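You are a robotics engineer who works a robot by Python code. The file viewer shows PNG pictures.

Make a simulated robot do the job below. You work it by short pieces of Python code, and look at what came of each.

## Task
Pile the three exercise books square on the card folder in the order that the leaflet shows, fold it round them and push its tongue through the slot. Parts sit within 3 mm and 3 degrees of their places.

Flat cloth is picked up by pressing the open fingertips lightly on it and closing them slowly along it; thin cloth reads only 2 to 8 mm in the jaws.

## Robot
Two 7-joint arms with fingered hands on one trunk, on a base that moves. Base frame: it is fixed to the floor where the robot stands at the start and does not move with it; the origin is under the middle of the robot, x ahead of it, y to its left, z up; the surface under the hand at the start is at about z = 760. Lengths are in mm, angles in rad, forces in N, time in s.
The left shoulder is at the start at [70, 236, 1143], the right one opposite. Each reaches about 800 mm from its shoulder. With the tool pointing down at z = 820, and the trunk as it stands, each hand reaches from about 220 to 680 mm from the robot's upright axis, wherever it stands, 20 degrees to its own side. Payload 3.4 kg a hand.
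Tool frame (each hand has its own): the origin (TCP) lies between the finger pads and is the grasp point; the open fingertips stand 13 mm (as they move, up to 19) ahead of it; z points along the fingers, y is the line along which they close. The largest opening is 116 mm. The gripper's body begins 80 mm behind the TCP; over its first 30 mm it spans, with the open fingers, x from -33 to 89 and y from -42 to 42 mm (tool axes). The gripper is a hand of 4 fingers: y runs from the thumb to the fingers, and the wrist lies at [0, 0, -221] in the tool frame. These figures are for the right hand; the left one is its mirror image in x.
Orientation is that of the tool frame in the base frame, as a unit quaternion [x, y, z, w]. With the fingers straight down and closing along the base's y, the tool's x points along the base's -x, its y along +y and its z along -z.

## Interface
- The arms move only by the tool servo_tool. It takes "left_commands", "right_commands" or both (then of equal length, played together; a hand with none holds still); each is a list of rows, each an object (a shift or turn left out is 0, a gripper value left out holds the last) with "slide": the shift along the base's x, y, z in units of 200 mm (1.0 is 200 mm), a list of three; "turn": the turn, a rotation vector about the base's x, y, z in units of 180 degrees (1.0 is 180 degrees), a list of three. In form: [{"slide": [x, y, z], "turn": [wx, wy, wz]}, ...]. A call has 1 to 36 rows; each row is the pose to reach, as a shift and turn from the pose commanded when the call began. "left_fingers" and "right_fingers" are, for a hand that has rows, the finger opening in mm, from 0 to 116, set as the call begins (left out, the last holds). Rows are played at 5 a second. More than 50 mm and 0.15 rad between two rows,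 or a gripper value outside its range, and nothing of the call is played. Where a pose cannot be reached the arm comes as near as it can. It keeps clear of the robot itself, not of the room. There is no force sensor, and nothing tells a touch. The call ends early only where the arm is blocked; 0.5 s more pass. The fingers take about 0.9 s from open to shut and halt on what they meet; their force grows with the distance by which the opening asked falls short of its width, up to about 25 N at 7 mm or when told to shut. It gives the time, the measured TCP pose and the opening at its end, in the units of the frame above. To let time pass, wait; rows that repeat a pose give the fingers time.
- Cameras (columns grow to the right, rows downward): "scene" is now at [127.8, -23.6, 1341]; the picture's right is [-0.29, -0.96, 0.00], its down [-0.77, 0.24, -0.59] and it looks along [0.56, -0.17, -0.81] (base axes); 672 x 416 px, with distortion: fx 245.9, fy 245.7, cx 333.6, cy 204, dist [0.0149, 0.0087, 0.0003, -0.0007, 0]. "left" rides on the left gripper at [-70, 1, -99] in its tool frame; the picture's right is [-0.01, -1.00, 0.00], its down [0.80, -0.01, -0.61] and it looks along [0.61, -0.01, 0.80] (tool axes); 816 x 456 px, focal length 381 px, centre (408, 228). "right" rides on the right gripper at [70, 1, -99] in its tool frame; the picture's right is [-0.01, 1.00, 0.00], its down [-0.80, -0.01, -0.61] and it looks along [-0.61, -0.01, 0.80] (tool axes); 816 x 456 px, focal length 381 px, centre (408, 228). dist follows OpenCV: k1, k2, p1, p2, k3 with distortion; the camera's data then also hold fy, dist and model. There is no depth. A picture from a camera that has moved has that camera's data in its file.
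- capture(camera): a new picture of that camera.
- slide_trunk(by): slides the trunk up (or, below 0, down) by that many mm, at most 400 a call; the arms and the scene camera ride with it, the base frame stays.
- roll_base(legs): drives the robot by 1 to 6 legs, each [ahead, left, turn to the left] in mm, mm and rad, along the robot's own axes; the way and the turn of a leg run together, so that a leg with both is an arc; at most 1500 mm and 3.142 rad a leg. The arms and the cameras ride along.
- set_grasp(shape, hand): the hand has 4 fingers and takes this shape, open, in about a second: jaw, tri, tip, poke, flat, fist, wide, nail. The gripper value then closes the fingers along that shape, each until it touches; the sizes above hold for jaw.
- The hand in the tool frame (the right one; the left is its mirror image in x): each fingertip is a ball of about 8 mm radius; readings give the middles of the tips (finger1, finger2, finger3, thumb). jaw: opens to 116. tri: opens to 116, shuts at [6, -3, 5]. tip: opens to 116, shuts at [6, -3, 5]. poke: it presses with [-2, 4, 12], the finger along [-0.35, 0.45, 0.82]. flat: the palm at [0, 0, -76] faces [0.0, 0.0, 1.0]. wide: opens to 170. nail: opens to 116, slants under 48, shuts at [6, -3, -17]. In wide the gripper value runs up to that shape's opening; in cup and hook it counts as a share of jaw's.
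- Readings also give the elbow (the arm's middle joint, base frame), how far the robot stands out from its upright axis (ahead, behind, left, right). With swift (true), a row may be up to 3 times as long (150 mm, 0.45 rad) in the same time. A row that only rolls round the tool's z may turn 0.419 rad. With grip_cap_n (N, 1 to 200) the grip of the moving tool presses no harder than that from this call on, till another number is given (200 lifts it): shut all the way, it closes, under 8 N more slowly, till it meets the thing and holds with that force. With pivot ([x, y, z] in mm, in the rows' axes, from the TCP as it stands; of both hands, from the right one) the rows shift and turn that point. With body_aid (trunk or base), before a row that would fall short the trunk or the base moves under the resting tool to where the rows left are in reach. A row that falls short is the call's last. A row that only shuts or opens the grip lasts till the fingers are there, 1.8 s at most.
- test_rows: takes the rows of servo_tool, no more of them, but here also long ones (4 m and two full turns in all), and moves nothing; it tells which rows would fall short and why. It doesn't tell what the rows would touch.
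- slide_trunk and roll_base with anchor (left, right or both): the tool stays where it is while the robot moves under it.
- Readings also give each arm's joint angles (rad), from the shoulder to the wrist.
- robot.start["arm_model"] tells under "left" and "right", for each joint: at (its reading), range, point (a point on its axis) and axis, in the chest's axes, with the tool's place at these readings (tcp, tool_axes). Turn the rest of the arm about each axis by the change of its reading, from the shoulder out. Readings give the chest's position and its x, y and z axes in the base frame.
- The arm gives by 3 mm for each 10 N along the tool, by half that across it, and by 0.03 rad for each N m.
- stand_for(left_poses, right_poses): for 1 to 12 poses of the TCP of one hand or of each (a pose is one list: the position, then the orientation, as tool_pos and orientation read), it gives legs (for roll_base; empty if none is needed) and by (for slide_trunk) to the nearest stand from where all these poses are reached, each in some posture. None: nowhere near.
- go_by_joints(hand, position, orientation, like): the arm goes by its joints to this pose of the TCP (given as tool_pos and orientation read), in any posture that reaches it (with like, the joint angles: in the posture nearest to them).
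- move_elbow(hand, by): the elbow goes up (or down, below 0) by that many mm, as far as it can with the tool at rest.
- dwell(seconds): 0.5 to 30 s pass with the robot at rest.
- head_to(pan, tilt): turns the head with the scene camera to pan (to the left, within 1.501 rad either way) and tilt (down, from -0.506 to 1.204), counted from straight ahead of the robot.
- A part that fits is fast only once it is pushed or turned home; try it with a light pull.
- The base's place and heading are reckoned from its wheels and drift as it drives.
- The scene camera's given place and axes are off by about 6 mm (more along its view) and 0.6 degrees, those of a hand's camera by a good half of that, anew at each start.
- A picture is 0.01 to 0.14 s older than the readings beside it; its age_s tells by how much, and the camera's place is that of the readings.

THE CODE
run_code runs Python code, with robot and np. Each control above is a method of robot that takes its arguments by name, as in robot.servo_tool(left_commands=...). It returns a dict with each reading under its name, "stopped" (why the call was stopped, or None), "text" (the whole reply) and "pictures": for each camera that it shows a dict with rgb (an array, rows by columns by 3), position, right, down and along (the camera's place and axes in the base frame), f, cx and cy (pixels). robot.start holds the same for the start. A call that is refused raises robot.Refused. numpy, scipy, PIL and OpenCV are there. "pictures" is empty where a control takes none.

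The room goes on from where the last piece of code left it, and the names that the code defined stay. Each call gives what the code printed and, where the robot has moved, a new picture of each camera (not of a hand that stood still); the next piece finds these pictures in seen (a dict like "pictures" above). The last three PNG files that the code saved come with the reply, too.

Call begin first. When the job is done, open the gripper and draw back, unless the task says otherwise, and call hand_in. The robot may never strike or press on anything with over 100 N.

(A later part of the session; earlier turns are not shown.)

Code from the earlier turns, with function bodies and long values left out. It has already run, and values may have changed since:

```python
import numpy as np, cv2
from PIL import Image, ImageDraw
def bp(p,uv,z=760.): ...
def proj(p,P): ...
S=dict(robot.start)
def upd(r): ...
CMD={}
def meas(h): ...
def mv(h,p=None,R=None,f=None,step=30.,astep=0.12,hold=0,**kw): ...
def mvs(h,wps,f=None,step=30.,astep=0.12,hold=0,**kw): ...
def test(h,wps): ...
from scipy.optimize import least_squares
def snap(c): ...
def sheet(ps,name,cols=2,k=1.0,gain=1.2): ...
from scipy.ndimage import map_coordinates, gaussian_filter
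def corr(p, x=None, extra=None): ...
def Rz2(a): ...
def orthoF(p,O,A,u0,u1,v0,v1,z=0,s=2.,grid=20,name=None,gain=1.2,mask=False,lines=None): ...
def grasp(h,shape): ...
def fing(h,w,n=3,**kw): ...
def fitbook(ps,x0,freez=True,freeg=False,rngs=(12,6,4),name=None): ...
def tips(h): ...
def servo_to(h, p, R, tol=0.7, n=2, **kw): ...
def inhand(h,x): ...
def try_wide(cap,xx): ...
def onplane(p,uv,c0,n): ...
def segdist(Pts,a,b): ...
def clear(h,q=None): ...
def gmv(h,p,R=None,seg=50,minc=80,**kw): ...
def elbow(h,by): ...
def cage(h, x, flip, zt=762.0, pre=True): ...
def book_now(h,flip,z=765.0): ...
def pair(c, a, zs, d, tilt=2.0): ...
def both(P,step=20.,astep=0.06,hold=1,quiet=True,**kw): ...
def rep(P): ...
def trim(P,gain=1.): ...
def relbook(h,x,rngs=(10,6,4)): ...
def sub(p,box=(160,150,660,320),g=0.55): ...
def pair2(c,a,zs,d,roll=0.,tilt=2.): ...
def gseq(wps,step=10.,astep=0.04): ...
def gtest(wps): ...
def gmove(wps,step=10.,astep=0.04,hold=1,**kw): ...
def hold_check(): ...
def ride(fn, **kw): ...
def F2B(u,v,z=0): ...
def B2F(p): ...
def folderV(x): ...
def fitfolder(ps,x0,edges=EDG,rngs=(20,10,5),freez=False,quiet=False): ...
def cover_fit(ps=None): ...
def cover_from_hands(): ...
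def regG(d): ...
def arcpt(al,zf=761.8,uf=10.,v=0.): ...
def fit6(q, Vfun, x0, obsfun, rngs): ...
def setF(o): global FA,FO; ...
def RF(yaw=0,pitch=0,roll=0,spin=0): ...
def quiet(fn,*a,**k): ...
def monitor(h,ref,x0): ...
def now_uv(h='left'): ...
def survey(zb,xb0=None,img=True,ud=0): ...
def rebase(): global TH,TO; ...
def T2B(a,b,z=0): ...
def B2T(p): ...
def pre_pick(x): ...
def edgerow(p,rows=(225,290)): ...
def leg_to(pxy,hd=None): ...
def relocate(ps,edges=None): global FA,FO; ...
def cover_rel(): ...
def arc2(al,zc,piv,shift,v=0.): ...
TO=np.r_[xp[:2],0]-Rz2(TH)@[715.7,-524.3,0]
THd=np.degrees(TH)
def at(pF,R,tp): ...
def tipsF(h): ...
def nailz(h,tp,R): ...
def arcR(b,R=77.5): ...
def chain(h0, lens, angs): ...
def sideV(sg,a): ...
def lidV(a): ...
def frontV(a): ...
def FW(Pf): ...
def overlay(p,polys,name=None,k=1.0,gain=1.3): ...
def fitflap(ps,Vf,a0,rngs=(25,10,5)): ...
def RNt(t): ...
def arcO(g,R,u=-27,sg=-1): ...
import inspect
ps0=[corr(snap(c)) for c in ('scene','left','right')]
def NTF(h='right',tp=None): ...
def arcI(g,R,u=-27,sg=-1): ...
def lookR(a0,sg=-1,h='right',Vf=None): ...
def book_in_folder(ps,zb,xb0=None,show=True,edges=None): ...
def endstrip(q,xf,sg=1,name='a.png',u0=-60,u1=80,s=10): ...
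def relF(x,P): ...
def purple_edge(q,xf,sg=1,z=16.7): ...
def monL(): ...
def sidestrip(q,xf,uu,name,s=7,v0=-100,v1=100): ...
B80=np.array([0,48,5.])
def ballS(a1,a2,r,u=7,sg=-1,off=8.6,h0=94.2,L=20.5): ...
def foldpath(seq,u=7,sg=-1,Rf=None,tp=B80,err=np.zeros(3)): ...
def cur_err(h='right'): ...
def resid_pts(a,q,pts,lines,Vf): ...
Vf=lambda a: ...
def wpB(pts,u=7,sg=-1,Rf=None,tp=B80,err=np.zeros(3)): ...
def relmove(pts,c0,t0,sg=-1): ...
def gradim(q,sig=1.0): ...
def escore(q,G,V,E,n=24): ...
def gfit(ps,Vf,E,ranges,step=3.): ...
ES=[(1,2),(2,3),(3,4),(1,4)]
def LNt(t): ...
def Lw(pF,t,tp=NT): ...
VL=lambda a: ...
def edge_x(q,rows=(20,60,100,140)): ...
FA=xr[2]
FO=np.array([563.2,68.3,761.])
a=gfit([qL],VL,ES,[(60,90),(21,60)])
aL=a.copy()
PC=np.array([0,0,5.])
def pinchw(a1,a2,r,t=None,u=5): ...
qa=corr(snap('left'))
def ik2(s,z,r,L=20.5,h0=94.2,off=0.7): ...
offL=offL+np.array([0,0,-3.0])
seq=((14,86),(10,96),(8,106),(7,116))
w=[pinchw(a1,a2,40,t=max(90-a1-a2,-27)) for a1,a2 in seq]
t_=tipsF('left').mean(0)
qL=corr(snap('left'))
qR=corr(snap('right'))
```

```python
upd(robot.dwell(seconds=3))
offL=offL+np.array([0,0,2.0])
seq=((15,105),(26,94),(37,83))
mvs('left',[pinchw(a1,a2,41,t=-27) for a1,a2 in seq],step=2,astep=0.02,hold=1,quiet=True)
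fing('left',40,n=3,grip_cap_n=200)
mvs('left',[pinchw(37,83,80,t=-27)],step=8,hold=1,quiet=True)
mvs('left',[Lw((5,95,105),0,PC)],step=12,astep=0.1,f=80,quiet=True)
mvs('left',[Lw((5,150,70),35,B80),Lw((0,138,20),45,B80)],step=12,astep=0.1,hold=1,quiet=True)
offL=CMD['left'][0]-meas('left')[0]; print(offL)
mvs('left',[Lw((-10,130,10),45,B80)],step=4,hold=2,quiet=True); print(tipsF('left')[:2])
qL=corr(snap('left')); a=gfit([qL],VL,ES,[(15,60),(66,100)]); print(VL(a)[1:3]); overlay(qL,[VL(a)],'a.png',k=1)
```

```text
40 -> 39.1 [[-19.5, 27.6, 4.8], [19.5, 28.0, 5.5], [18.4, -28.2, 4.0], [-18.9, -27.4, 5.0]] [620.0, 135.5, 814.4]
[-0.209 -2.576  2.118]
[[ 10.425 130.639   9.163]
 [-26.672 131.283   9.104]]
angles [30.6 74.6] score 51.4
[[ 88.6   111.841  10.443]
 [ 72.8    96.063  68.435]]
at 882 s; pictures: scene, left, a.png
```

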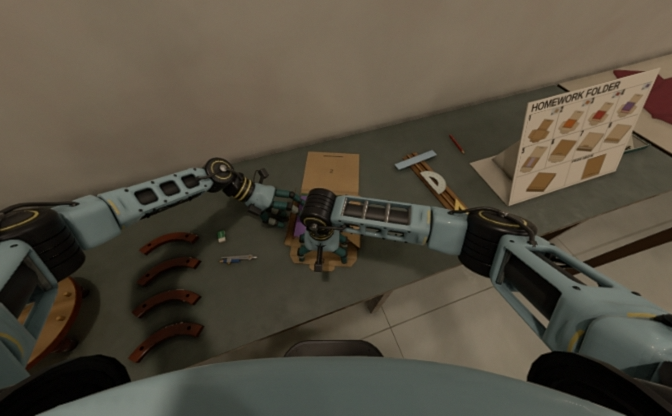

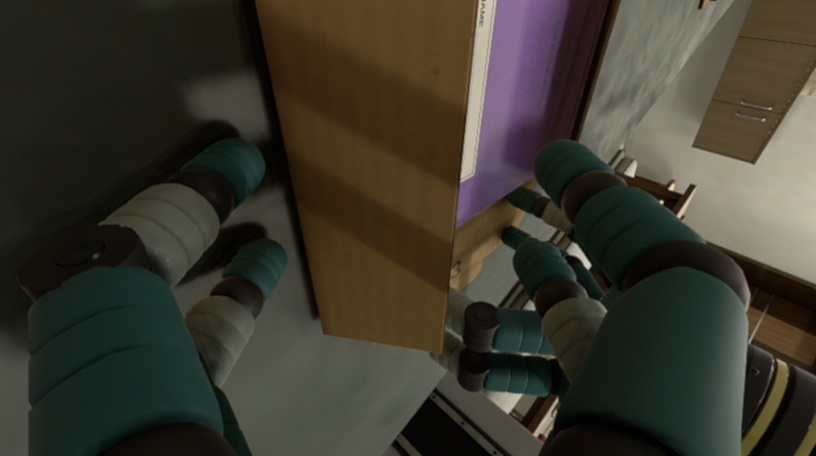

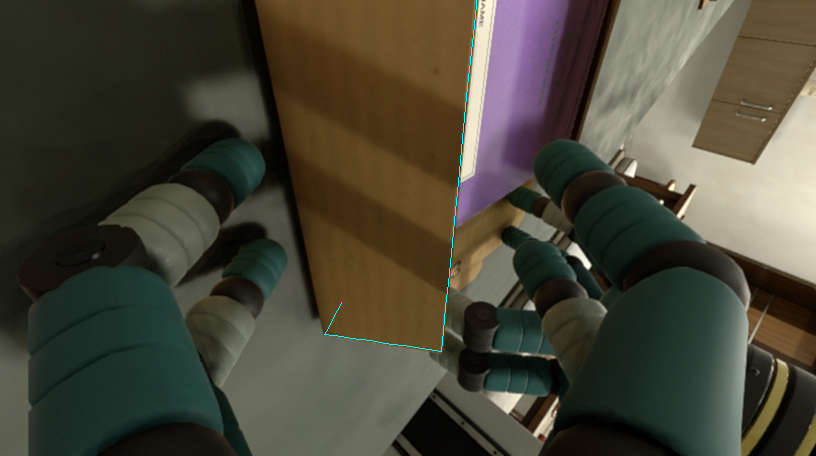

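```python
mv('left',CMD['left'][0]+Rz2(FA)@[-18,0,0]+[0,0,1.0],None,step=6,quiet=True)
t0=tipsF('left')[:2].mean(0); print(t0); c0=CMD['left'][0].copy(); t0[2]=9.0
mvs('left',relmove([(122,8.3),(117.5,8.6),(116,10.6),(114,12.6),(111.5,14.5),(107.5,17)],c0,t0,sg=1),step=1.5,hold=1,quiet=True)
print(tipsF('left')[:2].mean(0))
qL=corr(snap('left')); a=gfit([qL],VL,ES,[(30,85),(66,90)]); overlay(qL,[VL(a)],'a.png',k=1)
qR=corr(snap('right')); xr=fitfolder([qR],[FO[0],FO[1],FA,761],rngs=(12,6,4),freez=True,edges=[(i,i+1) for i in range(5,16)])
```

```text
[-26.995 129.211  10.734]
[-28.32  110.701  19.049]
angles [62.4 72.6] score 33.8
folder [564.011  66.315] -37.25 762.23 [0.17] [141]
at 888 s; pictures: scene, left, a.png
```

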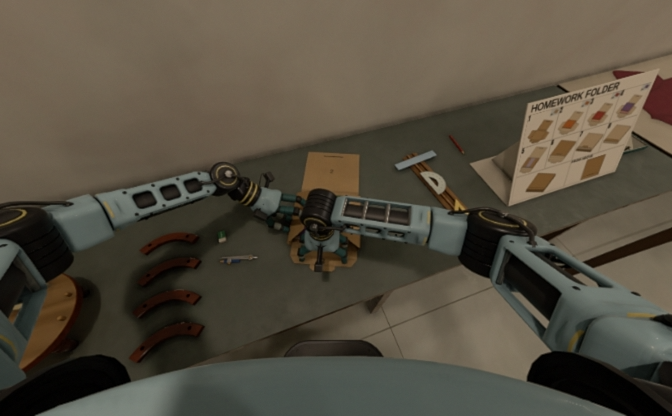

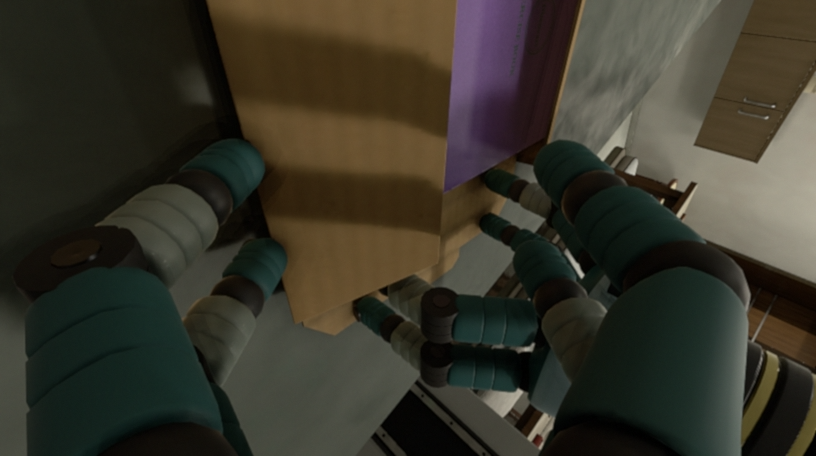

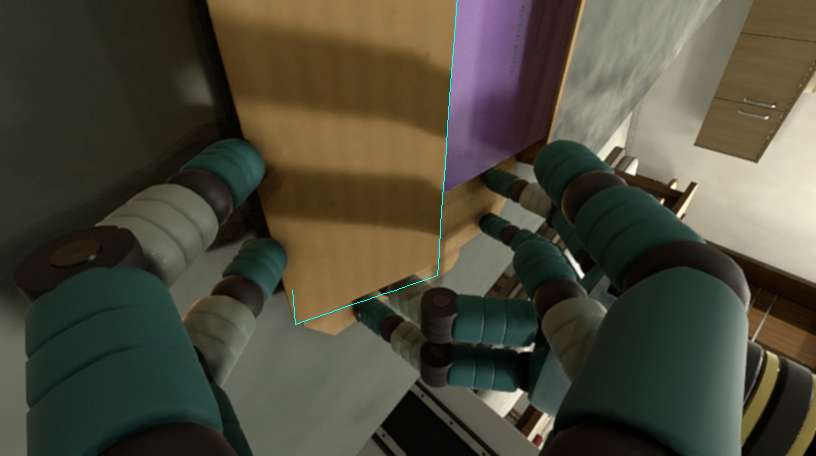

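```python
def label_px():
    q=snap('right'); g=q['rgb'][362:372,:,1].astype(float).mean(0); d=np.diff(gaussian_filter(g,0.8))[400:500]; return 400+int(np.argmax(d))
print(label_px())
for s_ in (102,98,95.5):
    mvs('left',relmove([(s_,17.3)],c0,t0,sg=1),step=1.5,hold=1,quiet=True)
    qL=corr(snap('left')); a=gfit([qL],VL,ES,[(70,112),(66,84)]); print(tipsF('left')[:2].mean(0),label_px())
    if a[0]>103: break
overlay(qL,[VL(a)],'a.png',k=1)
```

```text
439
angles [77.5 78.1] score 36.9
[-26.797 104.741  19.518] 439
angles [93.5 74.4] score 36.2
[-27.814 101.868  18.355] 439
angles [100.8  73.4] score 36.2
[-27.074  98.701  17.545] 439
at 892 s; pictures: scene, left, a.png
```

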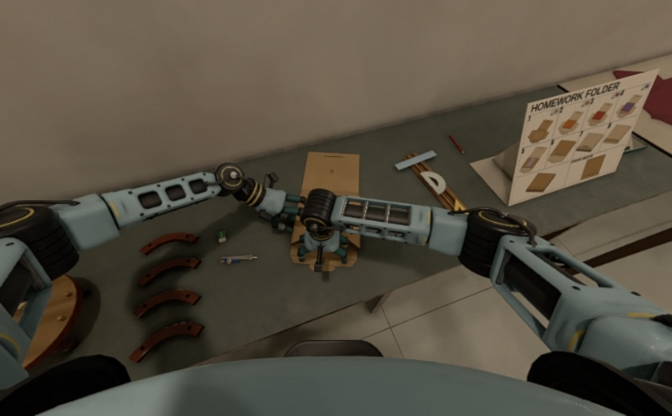

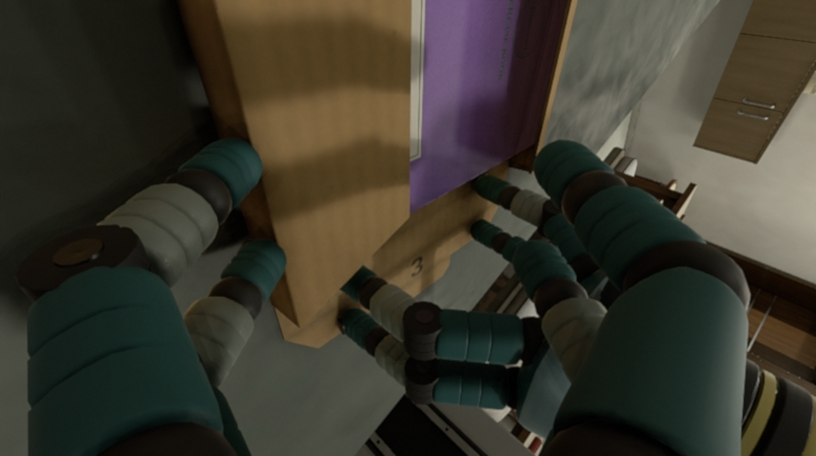

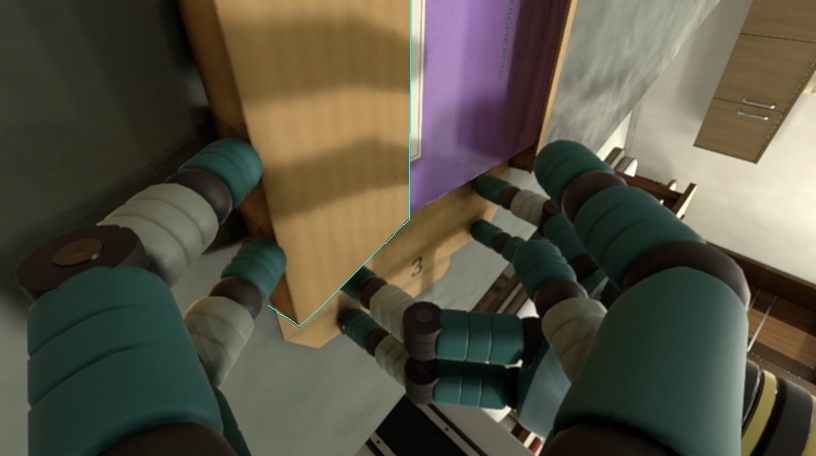

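```python
mvs('left',relmove([(94,17.3)],c0,t0,sg=1),step=1.5,hold=1,quiet=True)
qL=corr(snap('left')); a=gfit([qL],VL,ES,[(94,112),(66,84)]); print(label_px())
upd(robot.dwell(seconds=10))
qL=corr(snap('left')); a=gfit([qL],VL,ES,[(94,112),(66,84)]); print(label_px())
mvs('left',relmove([(104,17),(112,16),(122,16),(132,26)],c0,t0,sg=1),step=3,hold=3,quiet=True)
qL=corr(snap('left')); a=gfit([qL],VL,ES,[(60,96),(66,84)]); print(label_px(),VL(a)[1:3]); aL=a.copy()
overlay(qL,[VL(a)],'a.png',k=1)
```

```text
angles [99.3 77.7] score 35.1
439
angles [105.1  74.8] score 37.6
439
angles [79.9 75.3] score 45.8
439 [[88.6   97.799 20.182]
 [72.8   43.256 45.421]]
at 906 s; pictures: scene, left, a.png
```

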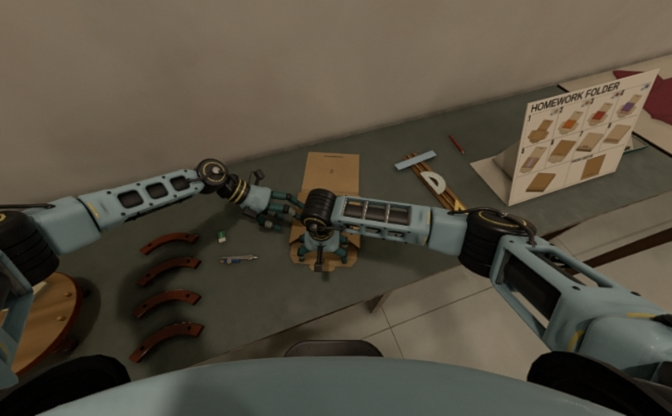

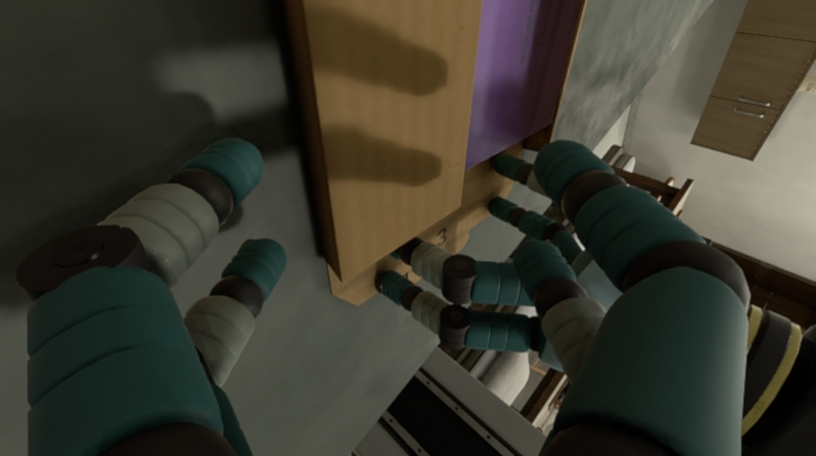

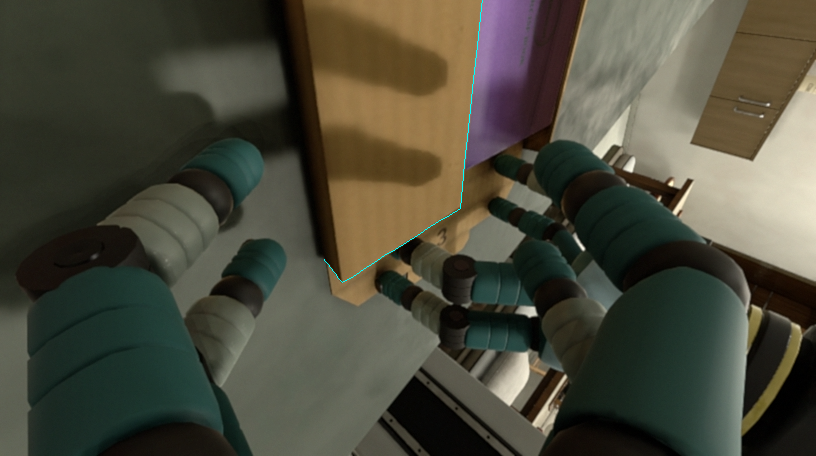

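```python
mvs('left',[Lw((-28,150,60),40,B80),(F2B(-20,190,130),LNt(10))],step=20,quiet=True)
mv('right',CMD['right'][0]+[0,0,20],None,step=5,quiet=True)
w=[(F2B(-150,0,70),RF(0,0,0,0))]; print(test('right',w))
mvs('right',w,f=116,step=15,hold=2)
qR=corr(snap('right')); EFR=[(i,i+1) for i in range(5,16)]; ELID=[(21,22),(22,23),(23,0)]
xr=fitfolder([qR],[FO[0],FO[1],FA,761],rngs=(12,6,4),freez=True,edges=EFR+ELID)
Image.fromarray(np.clip(qR['rgb']*1.5,0,255).astype(np.uint8)).resize((1632,912),Image.LANCZOS).save('a.png')
print((Rz2(FA).T@RF(0,20,0,0).as_matrix()).round(2))
```

```text
every row is in reach
right fingertips at the last pose, as now bent (base frame): [[461.0, 216.0, 826.0], [492.0, 193.0, 826.0], [421.0, 101.0, 827.0], [391.0, 124.0, 826.0]]
right at [442.1 158.1 832.8] err [-1.5 -0.8  1.8] rot err [0.2 0.2 0.1] w 116.2 t 911.3
folder [564.613  67.692] -37.22 762.02 [0.13] [90]
[[-0.94 -0.    0.34]
 [ 0.    1.    0.  ]
 [-0.34  0.   -0.94]]
at 911 s; pictures: scene, right, left, a.png
```

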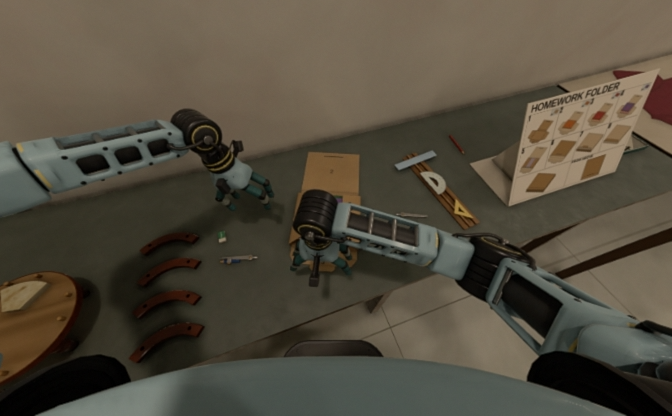

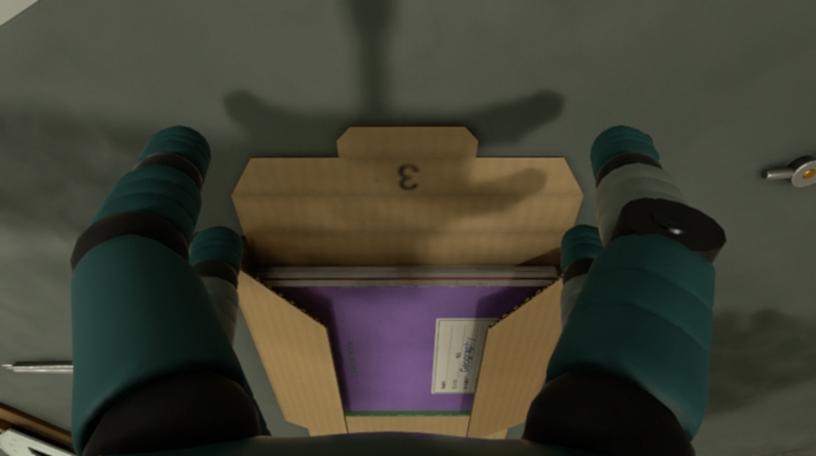

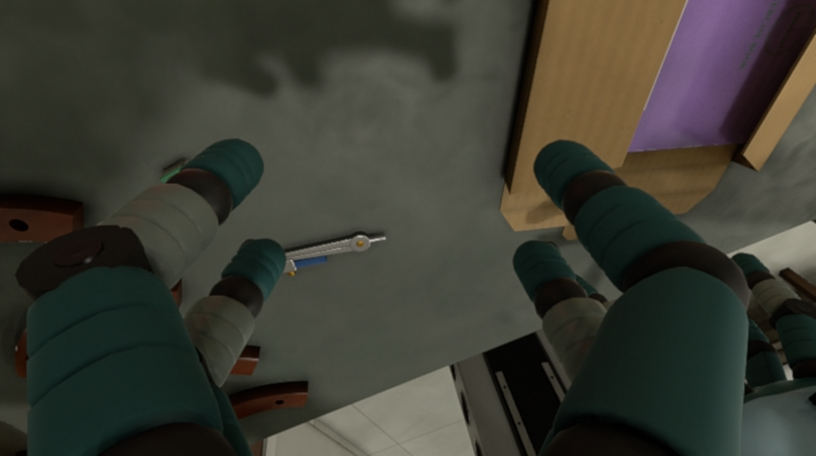

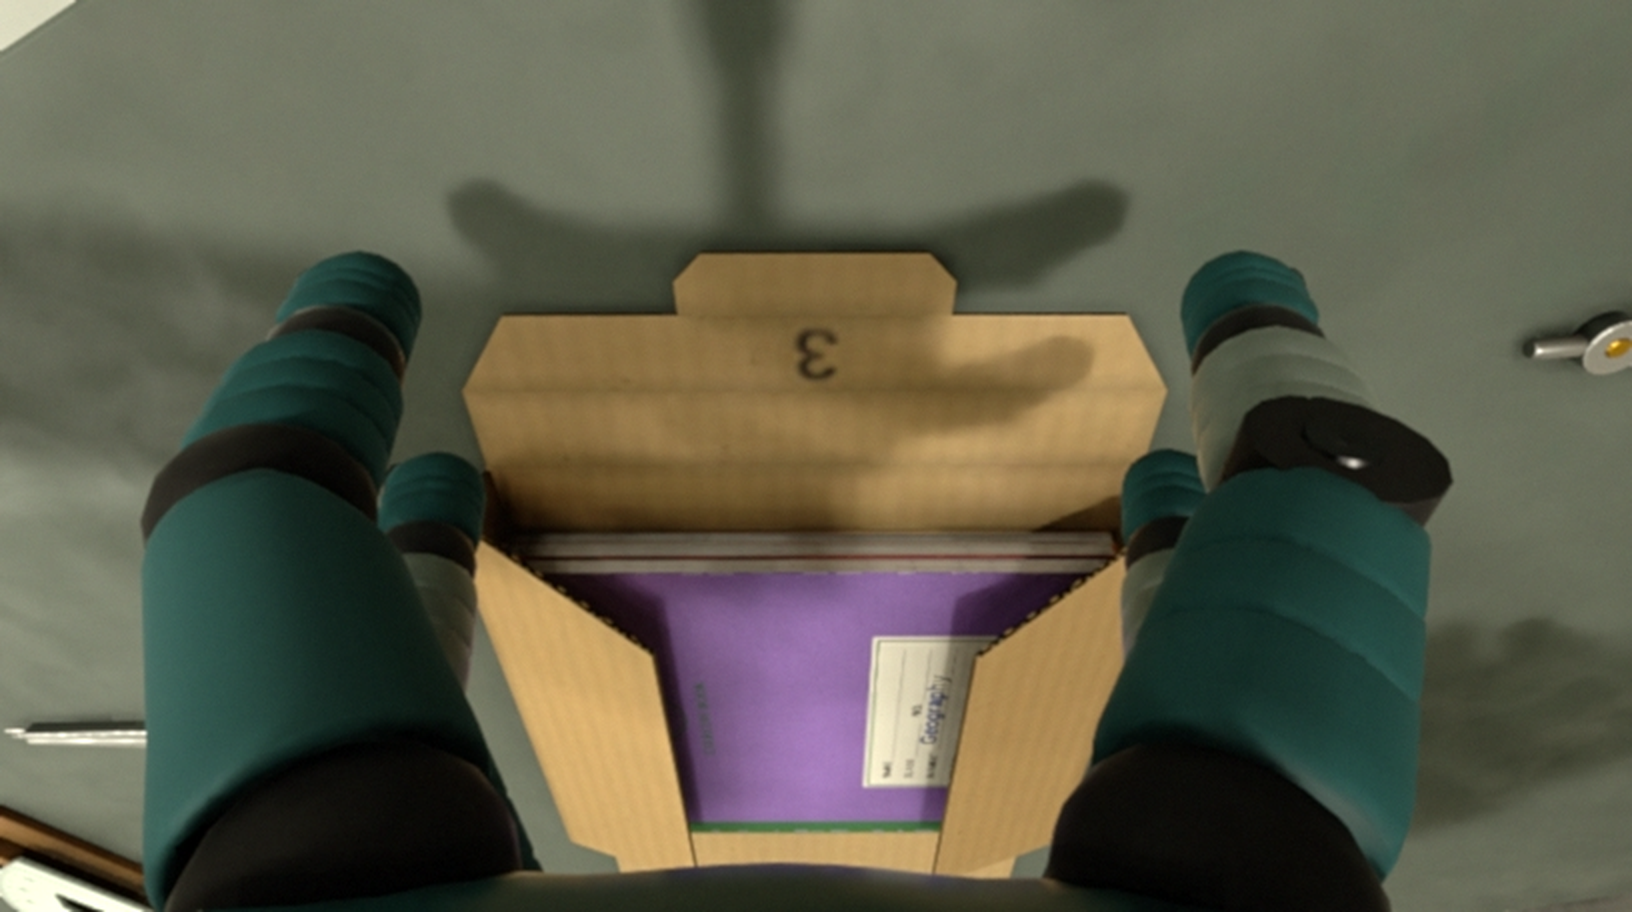

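```python
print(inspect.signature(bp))
grasp('right','wide')
w=[(F2B(-140,0,50),RF(0,32,0,0))]; print(test('right',w))
mvs('right',w,f=170,step=15,astep=0.1,hold=2)
qR=corr(snap('right'))
xr=fitfolder([qR],[FO[0],FO[1],FA,761],rngs=(12,6,4),freez=True,edges=EFR)
Image.fromarray(np.clip(qR['rgb']*1.6,0,255).astype(np.uint8)).resize((1632,912),Image.LANCZOS).save('a.png')
xb,_=fitbook([ps0[1]],[*(F2B(11.6,-6,0)[:2]+[3,2]),np.radians(-126.4),778.5],freez=False,rngs=(25,12,6,4))
im=orthoF(ps0[1],np.array([xb[0],xb[1],778.5]),xb[2]+np.pi/2,-80,80,-100,100,z=0,s=5,grid=10,name='b.png')
```

```text
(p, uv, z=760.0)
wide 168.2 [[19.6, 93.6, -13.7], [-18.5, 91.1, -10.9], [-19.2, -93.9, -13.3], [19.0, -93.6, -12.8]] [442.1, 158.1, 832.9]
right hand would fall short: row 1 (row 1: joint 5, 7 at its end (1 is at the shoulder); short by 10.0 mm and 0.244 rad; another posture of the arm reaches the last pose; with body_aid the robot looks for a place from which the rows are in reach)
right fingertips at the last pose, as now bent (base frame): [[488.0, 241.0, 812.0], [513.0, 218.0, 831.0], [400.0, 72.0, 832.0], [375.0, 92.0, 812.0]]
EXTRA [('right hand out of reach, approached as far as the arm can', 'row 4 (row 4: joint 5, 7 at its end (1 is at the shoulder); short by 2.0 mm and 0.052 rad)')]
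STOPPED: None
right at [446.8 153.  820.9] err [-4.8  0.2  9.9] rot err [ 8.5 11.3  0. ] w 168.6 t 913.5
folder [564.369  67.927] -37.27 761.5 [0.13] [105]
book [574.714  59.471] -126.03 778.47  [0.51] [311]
at 914 s; pictures: scene, right, a.png, b.png
```

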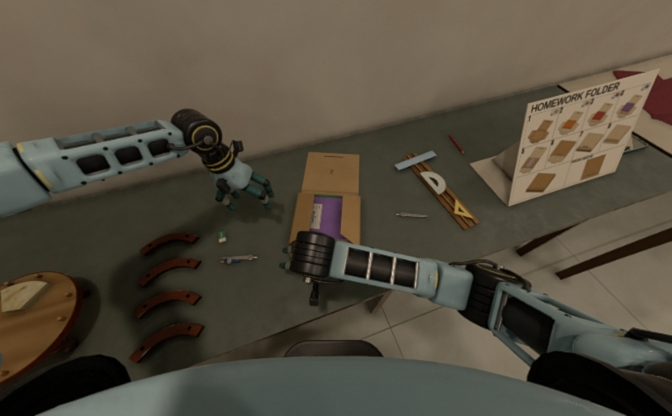

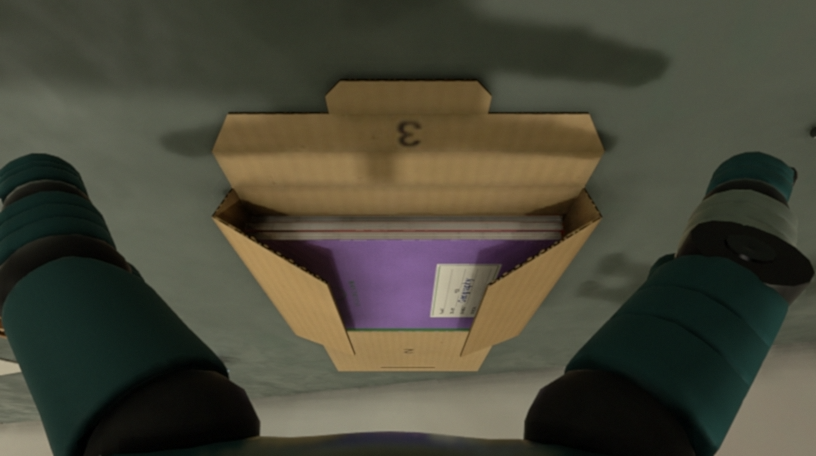

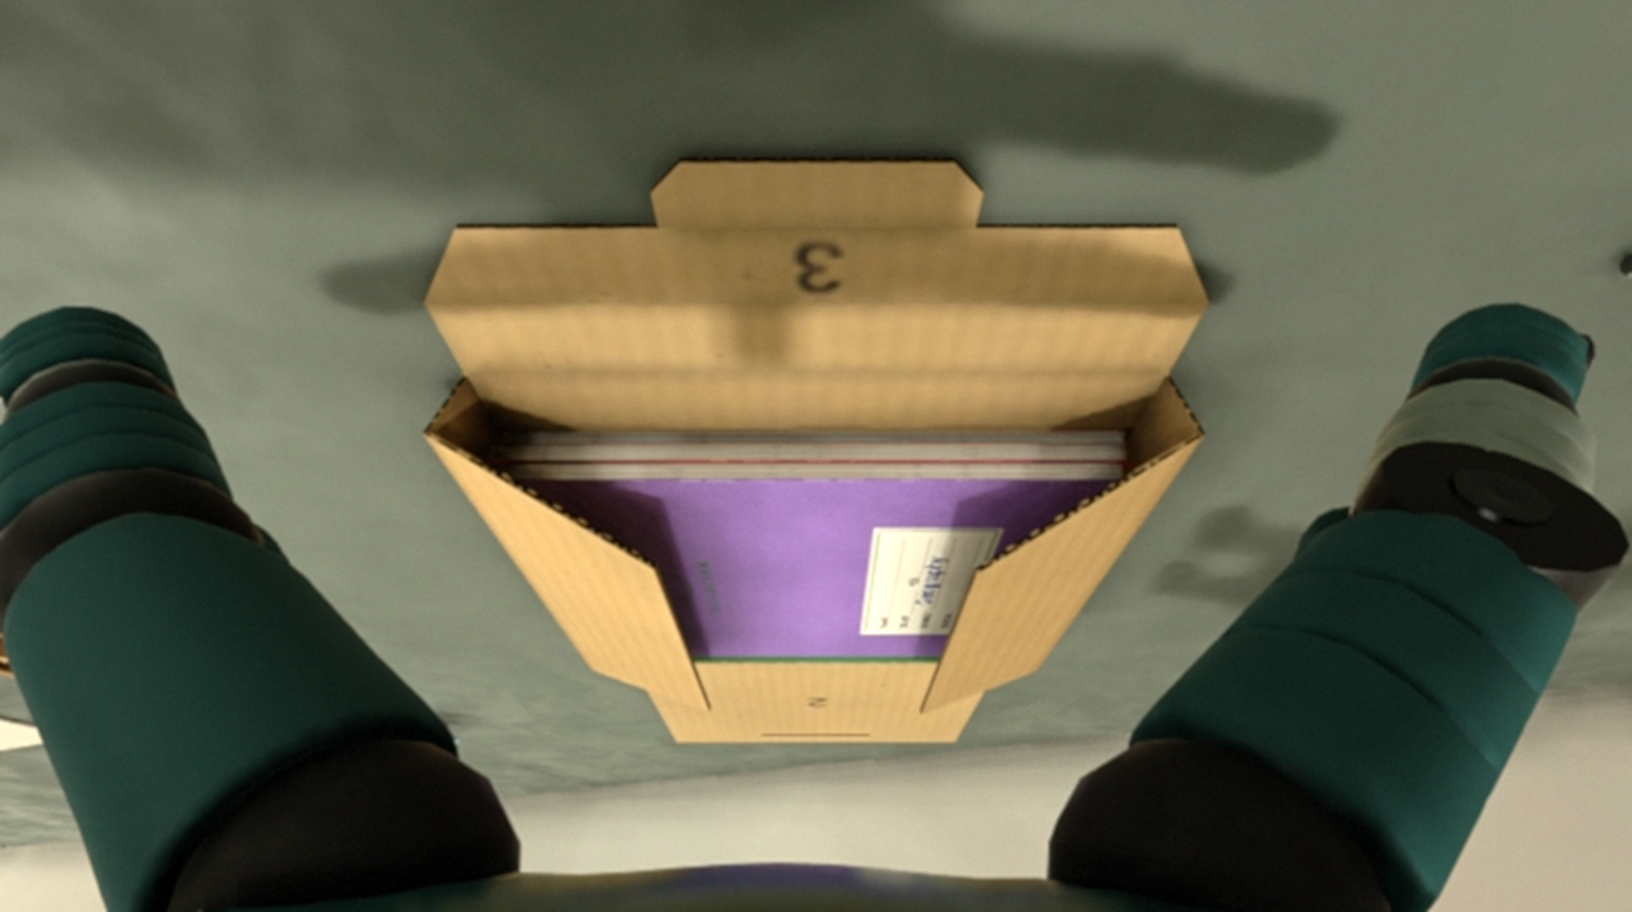

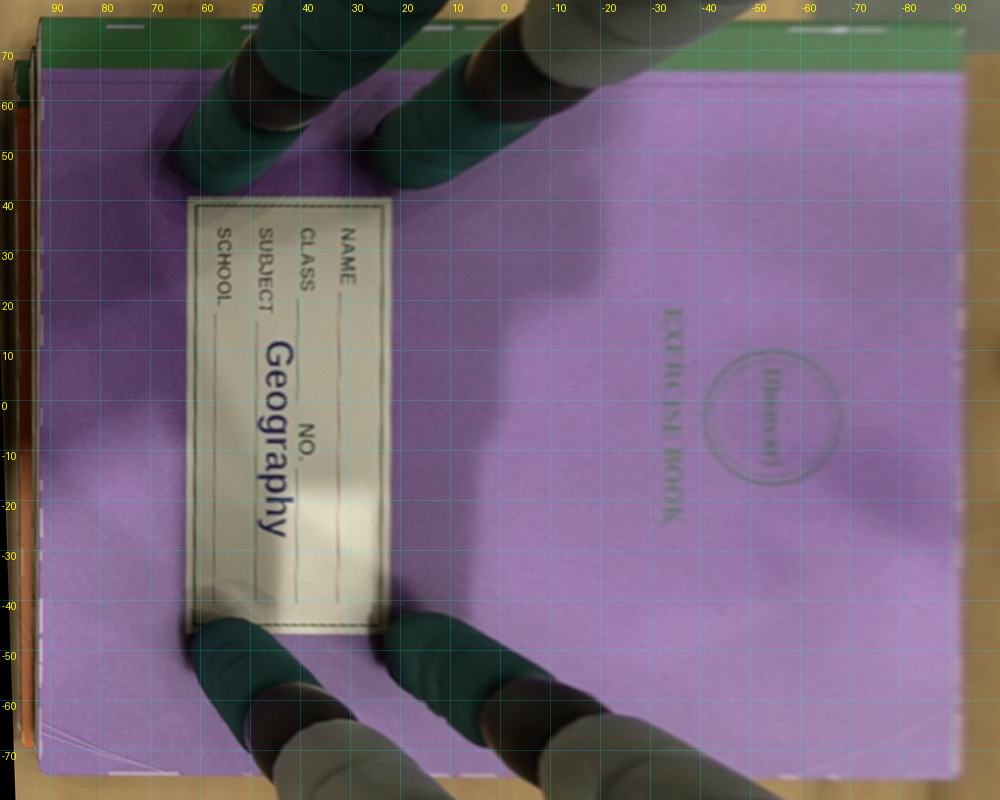

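```python
CMD['right']=meas('right')
def frontface(q,xf,uu=-64.0,s=7,gain=2.2,z0=-3,z1=24):
    v=np.arange(108,-108,-1/s); z=np.arange(z1,z0,-1/s); Z,V_=np.meshgrid(z,v,indexing='ij')
    P=np.c_[np.full(Z.size,uu),V_.ravel(),Z.ravel()]@Rz2(xf[2]).T+[xf[0],xf[1],xf[3]]
    uv=proj(q,P).astype(np.float32); im=cv2.remap(q['rgb'],uv[:,0].reshape(Z.shape),uv[:,1].reshape(Z.shape),cv2.INTER_CUBIC)
    im=np.clip(255*(im/255.*gain)**0.7,0,255).astype(np.uint8)
    for vv in (92.25,-92.25):
        c=int((108-vv)*s); im[::3,c]=(0,255,255)
    for zz in (0,5.5,11,16.6):
        r=int((z1-zz)*s); im[r,700:800:3]=(0,255,255)
    return im
def label_pose(q,xf,z=16.9):
    O=np.array([xf[0],xf[1],xf[3]]); im=orthoF(q,O,xf[2],-50,70,5,35,z=z,s=5,grid=0,gain=1.0).astype(float)[...,1]
    pts=[]
    for u in np.arange(-28,46,8):
        r=int((70-u)*5); pr=gaussian_filter(im[r-15:r+15].mean(0),1.5); d=-np.diff(pr); j=int(np.argmax(d)); j2=j+(d[j-1]-d[j+1])/(2*(d[j-1]-2*d[j]+d[j+1])) if 0<j<len(d)-1 else j
        pts.append((u,35-(j2+1)/5))
    pts=np.array(pts); c=np.polyfit(pts[:,0]-11.5,pts[:,1],1); return round(c[1]-22.1,2),round(np.degrees(c[0]),2)
print(label_pose(qR,xr))
Image.fromarray(frontface(qR,xr)).save('a.png')
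```

```text
(np.float64(-4.34), np.float64(-0.07))
at 914 s; pictures: a.png
```

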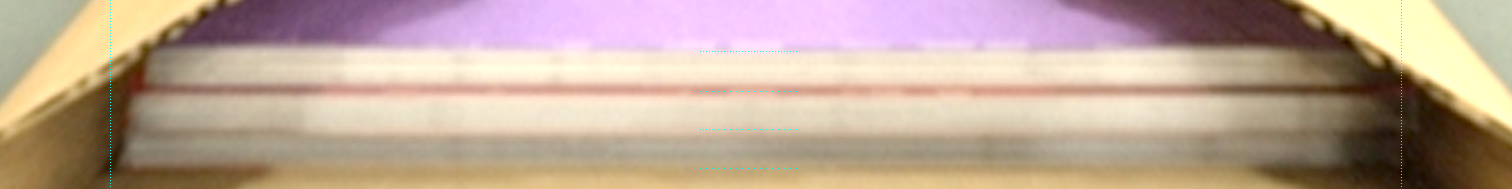

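```python
FO=np.array([564.3,67.9,761.]); FA=np.radians(-37.25)
mvs('right',[(F2B(-135,-10,90),RF(0,10,0,20))],step=15,astep=0.1,quiet=True); grasp('right','jaw')
w=[(F2B(-80,-130,130),RF(0,0,0,90)),(F2B(-10,-160,130),RNt(0)),at((-15,-150,60),RNt(40),B80),at((-15,-120,18),RNt(45),B80)]; print(test('right',w))
mvs('right',w,f=80,step=20,astep=0.14,hold=1)
w=[(F2B(-70,100,130),RF(0,0,0,90)),(F2B(-106,0,90),RF(0,0,0,180)),(F2B(-106,0,30),RF(0,0,0,180))]; print(test('left',w))
```

```text
jaw 116.1 [[18.8, 67.0, 3.0], [-20.0, 68.2, 4.2], [-19.2, -66.3, 5.3], [18.9, -66.5, 4.9]] [451.6, 143.4, 850.5]
every row is in reach
right fingertips at the last pose, as now bent (base frame): [[487.0, -40.0, 765.0], [456.0, -19.0, 765.0], [514.0, 58.0, 860.0], [543.0, 35.0, 859.0]]
right at [498.2   7.3 815.2] err [ 0.1  1.6 -1.3] rot err [0.2 0.1 0.1] w 79.4 t 922.2
every row is in reach
left fingertips at the last pose, as now bent (base frame): [[436.0, 107.0, 784.0], [466.0, 84.0, 784.0], [525.0, 160.0, 783.0], [494.0, 183.0, 783.0]]
at 922 s; pictures: scene, right
```

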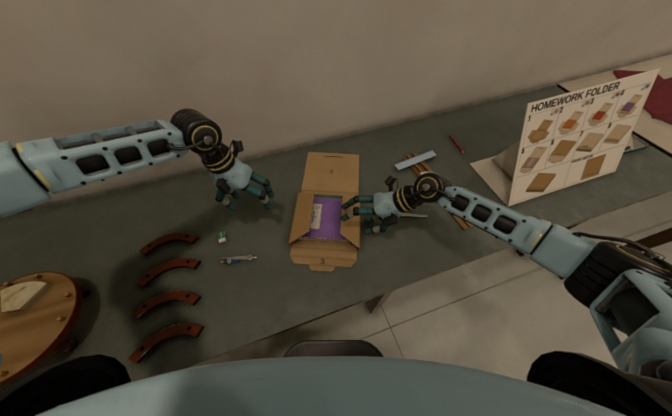

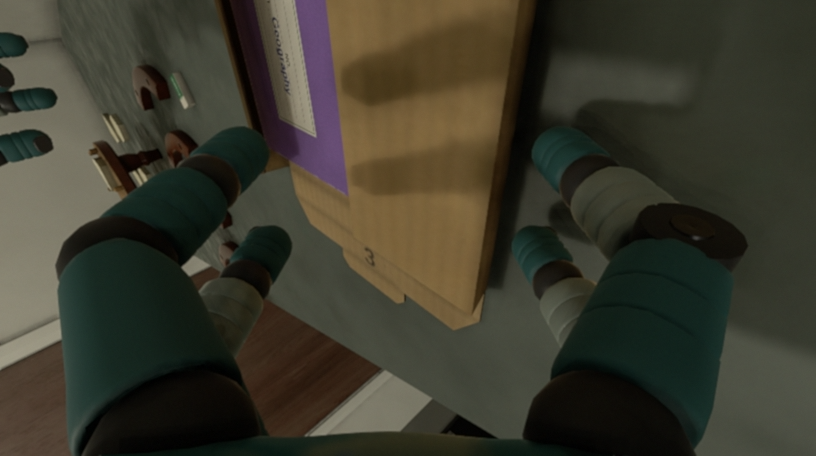

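```python
mvs('left',[(F2B(-70,100,130),RF(0,0,0,90)),(F2B(-108,0,90),RF(0,0,0,180)),(F2B(-108,0,30),RF(0,0,0,180))],f=100,step=20,astep=0.14,hold=1)
servo_to('left',F2B(-108,0,20),RF(0,0,0,180),step=8,n=1)
z_=meas('left')[0][2]-761
mv('left',CMD['left'][0]+[0,0,-(z_-14.5)-3.5],None,step=3,hold=2); print(tipsF('left'))
def label_pose(q,xf,z=16.9,us=np.arange(-28,46,8)):
    O=np.array([xf[0],xf[1],xf[3]]); im=orthoF(q,O,xf[2],-50,70,5,35,z=z,s=5,grid=0,gain=1.0).astype(float)[...,1]
    pts=[]
    for u in us:
        r=int((70-u)*5); pr=gaussian_filter(im[r-15:r+15].mean(0),1.5); d=-np.diff(pr); j=int(np.argmax(d)); j2=j+(d[j-1]-d[j+1])/(2*(d[j-1]-2*d[j]+d[j+1])) if 0<j<len(d)-1 else j
        pts.append((u,35-(j2+1)/5))
    pts=np.array(pts); c=np.polyfit(pts[:,0]-np.mean(us),pts[:,1],1); return round(float(c[1])-22.1,2),round(float(np.degrees(c[0])),2)
def monF(h='left'):
    q=corr(snap(h)); x=quiet(fitfolder,[q],[FO[0],FO[1],FA,761],rngs=(12,6,4),freez=True,edges=EFR); return q,x,label_pose(q,x,us=np.arange(-28,22,8))
q,x,l=monF(); print(x,np.degrees(x[2]),l)
t0=tipsF('right')[:2].mean(0); c0=CMD['right'][0].copy(); print(t0)
for s_ in (107,104,102):
    mvs('right',relmove([(s_,16)],c0,t0),step=1.5,hold=1,quiet=True); q,x,l=monF(); print(s_,tipsF('right')[:2].mean(0),l,x[:2])
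    if l[0]>-1: break
```

```text
left at [478.5 134.8 789.4] err [ 0.2  1.5 -1.6] rot err [-0.8 -0.1 -0.1] w 100.1 t 929.0
left at [478.5 132.3 780.8] err [ 0.2 -1.  -0.2] [-0.76 -0.11 -0.09] w 100.1
left at [478.8 132.3 773.9] err [0.6 1.1 0.4] rot err [-0.2 -0.2 -0.2] w 100.1 t 931.7
[[-126.819  -58.124    8.048]
 [ -88.22   -58.359    8.319]
 [ -88.115   57.241    7.848]
 [-126.414   57.074    7.278]]
[564.541  69.675  -0.651 760.954] -37.284830179585725 (-4.2, -0.09)
[ -17.003 -120.72    17.655]
107 [ -13.523 -105.586   15.043] (-4.12, -0.03) [565.497  69.218]
104 [ -15.178 -105.402   16.287] (-3.35, -0.1) [564.634  69.363]
102 [ -14.776 -101.611   14.637] (-1.64, -0.08) [566.268  69.649]
at 938 s; pictures: scene, right, left
```

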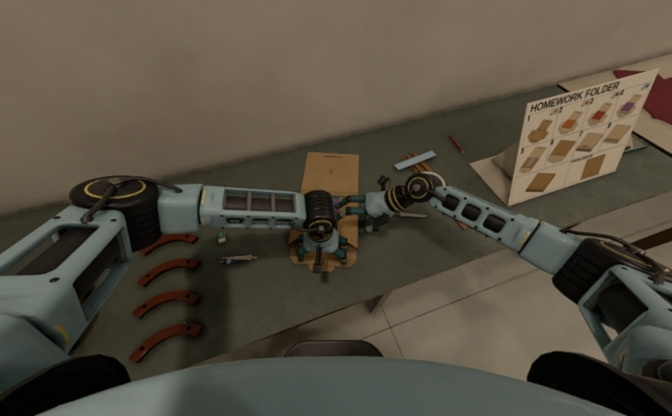

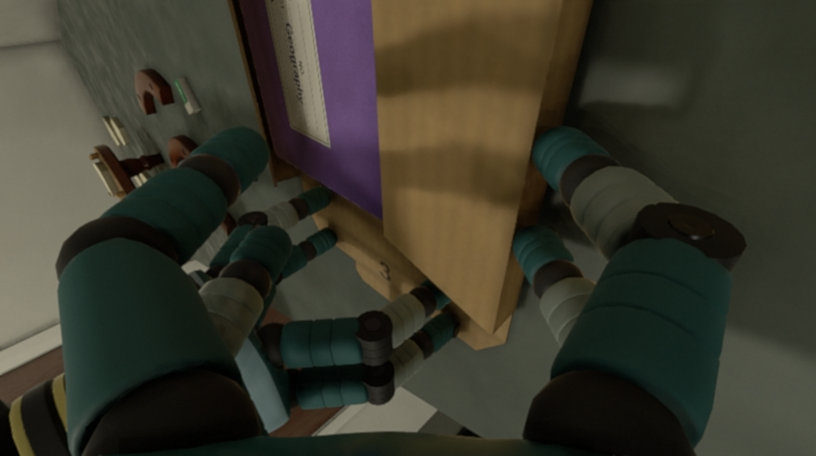

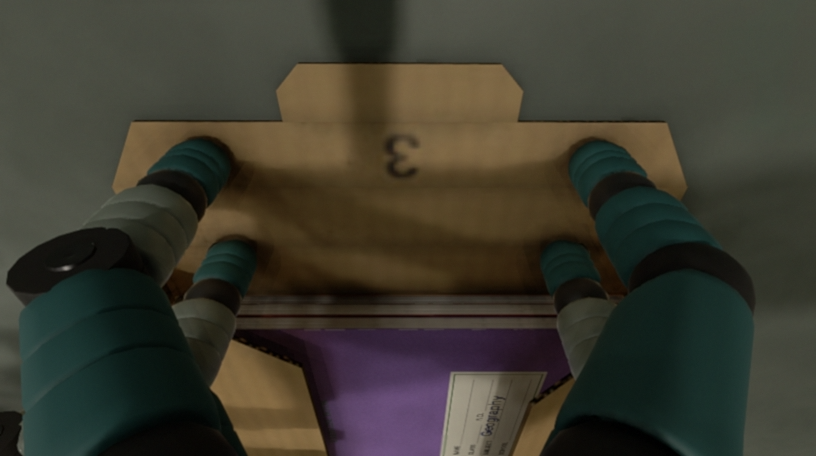

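```python
s_=102
for i in range(6):
    s_-=min(0.9,max(0.4,0.3-l[0]))
    mvs('right',relmove([(s_,16)],c0,t0),step=1.5,hold=1,quiet=True); q,x,l=monF(); print(round(s_,1),l,x[:2])
    if l[0]>0.0: break
mvs('right',relmove([(106,16),(118,17),(130,28)],c0,t0),step=3,hold=2,quiet=True); q,x,l=monF(); print(l)
qr=corr(snap('right')); aR=gfit([qr],Vf,ES,[(66,96),(66,90)])
mv('left',CMD['left'][0]+[0,0,22],None,step=5,quiet=True)
grasp('left','wide')
w=[(F2B(-140,0,55),RF(0,20,0,180))]; print(test('left',w))
mvs('left',w,f=170,step=15,astep=0.1,hold=2)
qL=corr(snap('left'))
xl=fitfolder([qL],[FO[0],FO[1],FA,761],rngs=(12,6,4),freez=True,edges=EFR); print(label_pose(qL,xl))
Image.fromarray(frontface(qL,xl)).save('a.png')
```

```text
code18:56: RuntimeWarning: invalid value encountered in divide
  t=b-a;t/=np.linalg.norm(t,axis=1,keepdims=True)
101.1 (-1.15, -0.12) [565.399  68.494]
100.2 (-1.06, -0.07) [565.39   68.491]
code18:56: RuntimeWarning: invalid value encountered in divide
  t=b-a;t/=np.linalg.norm(t,axis=1,keepdims=True)
99.3 (-0.9, -0.09) [565.381  68.609]
98.4 (0.41, -0.07) [565.794  69.342]
(0.04, -0.1)
angles [80.2 76.4] score 51.2
wide 169.0 [[-18.9, 91.8, -10.9], [18.6, 93.5, -11.4], [19.0, -92.8, -12.3], [-18.5, -93.6, -13.4]] [478.8, 134.0, 791.7]
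every row is in reach
left fingertips at the last pose, as now bent (base frame): [[380.0, 94.0, 818.0], [408.0, 72.0, 832.0], [520.0, 220.0, 832.0], [493.0, 242.0, 819.0]]
left at [453.8 154.3 813.1] err [ 0.9  1.7 -2.9] rot err [-0.4 -0.2  0.1] w 169.0 t 947.7
code18:56: RuntimeWarning: invalid value encountered in divide
  t=b-a;t/=np.linalg.norm(t,axis=1,keepdims=True)
folder [564.76   68.351] -37.16 762.8 [0.13] [113]
(-0.13, -0.12)
at 948 s; pictures: scene, right, left, a.png
```

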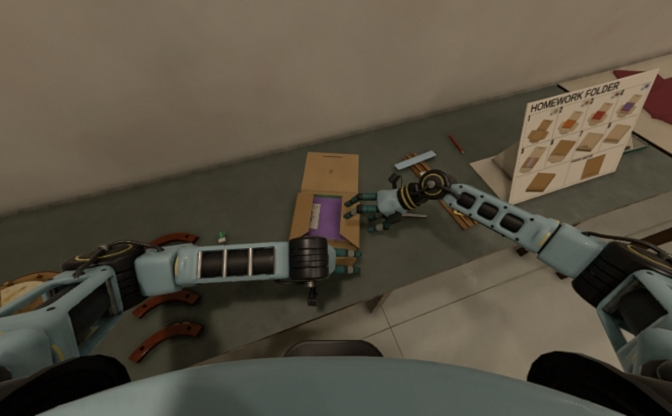

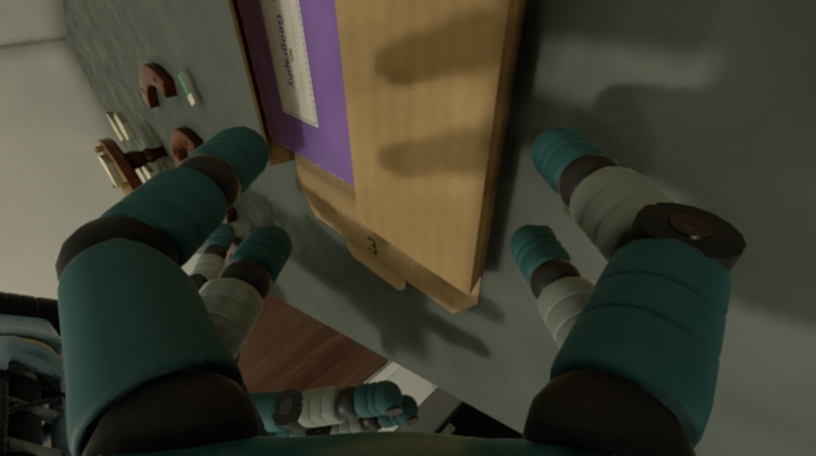

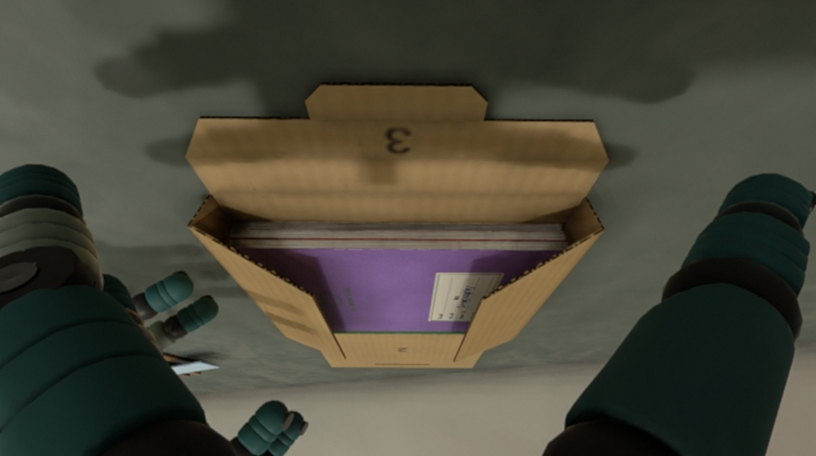

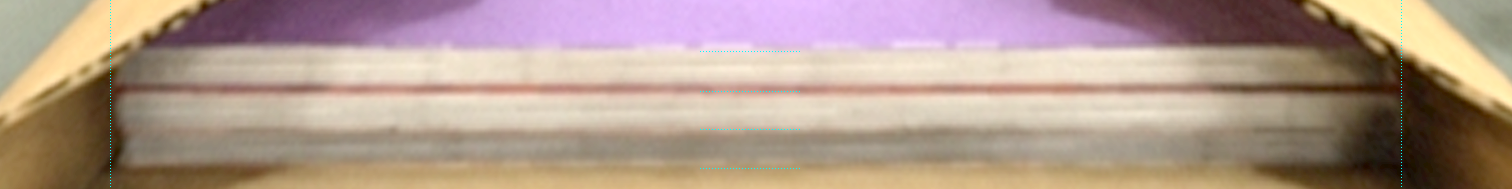

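```python
FO=np.array([564.6,68.2,761.]); FA=np.radians(-37.22)
print(S['robot x, y, heading'],S['stands out'],S['chest position'],S['trunk travel left (down, up)'])
print(TO,THd)
rx=S['robot x, y, heading']; print('robot in F',B2F(np.array([rx[0],rx[1],761])))
for ab in ((303,-19),(345,-19),(0,0),(600,0)):
    try: print(ab,B2F(np.r_[T2B(*ab)[:2],761]))
    except Exception as e: print(e)
qs=corr(snap('scene'))
for px in ((250,338),(400,290),(520,243)): print(px,B2F(bp(qs,np.array([px],float),759.6).ravel()))
for px in ((100,203),(300,156),(480,116)): print('wall',px,B2F(bp(qs,np.array([px],float),759.6).ravel()))
Image.fromarray(np.clip(qs['rgb']*1.5,0,255).astype(np.uint8)).resize((1344,832),Image.LANCZOS).save('a.png')
```

```text
[144.0, 317.3, -0.57] [556.0, 263.0, 398.0, 487.0] [143.8, 316.7, 1212.3] [-719.0, 221.0]
[12.752  7.775  0.   ] -12.01981794656003
robot in F [-485.607  -56.048    0.   ]
(303, -19) [-120.645 -270.097    0.   ]
(345, -19) [ -82.643 -252.214    0.   ]
(0, 0) [-402.897 -381.917    0.   ]
(600, 0) [ 139.998 -126.448    0.   ]
(250, 338) [-320.571  147.735   -1.4  ]
(400, 290) [-187.93  -206.439   -1.4  ]
(520, 243) [ -32.074 -551.537   -1.4  ]
wall (100, 203) [ 19.721 715.204  -1.4  ]
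wall (300, 156) [267.098 119.835  -1.4  ]
wall (480, 116) [ 537.919 -584.603   -1.4  ]
at 948 s; pictures: a.png
```

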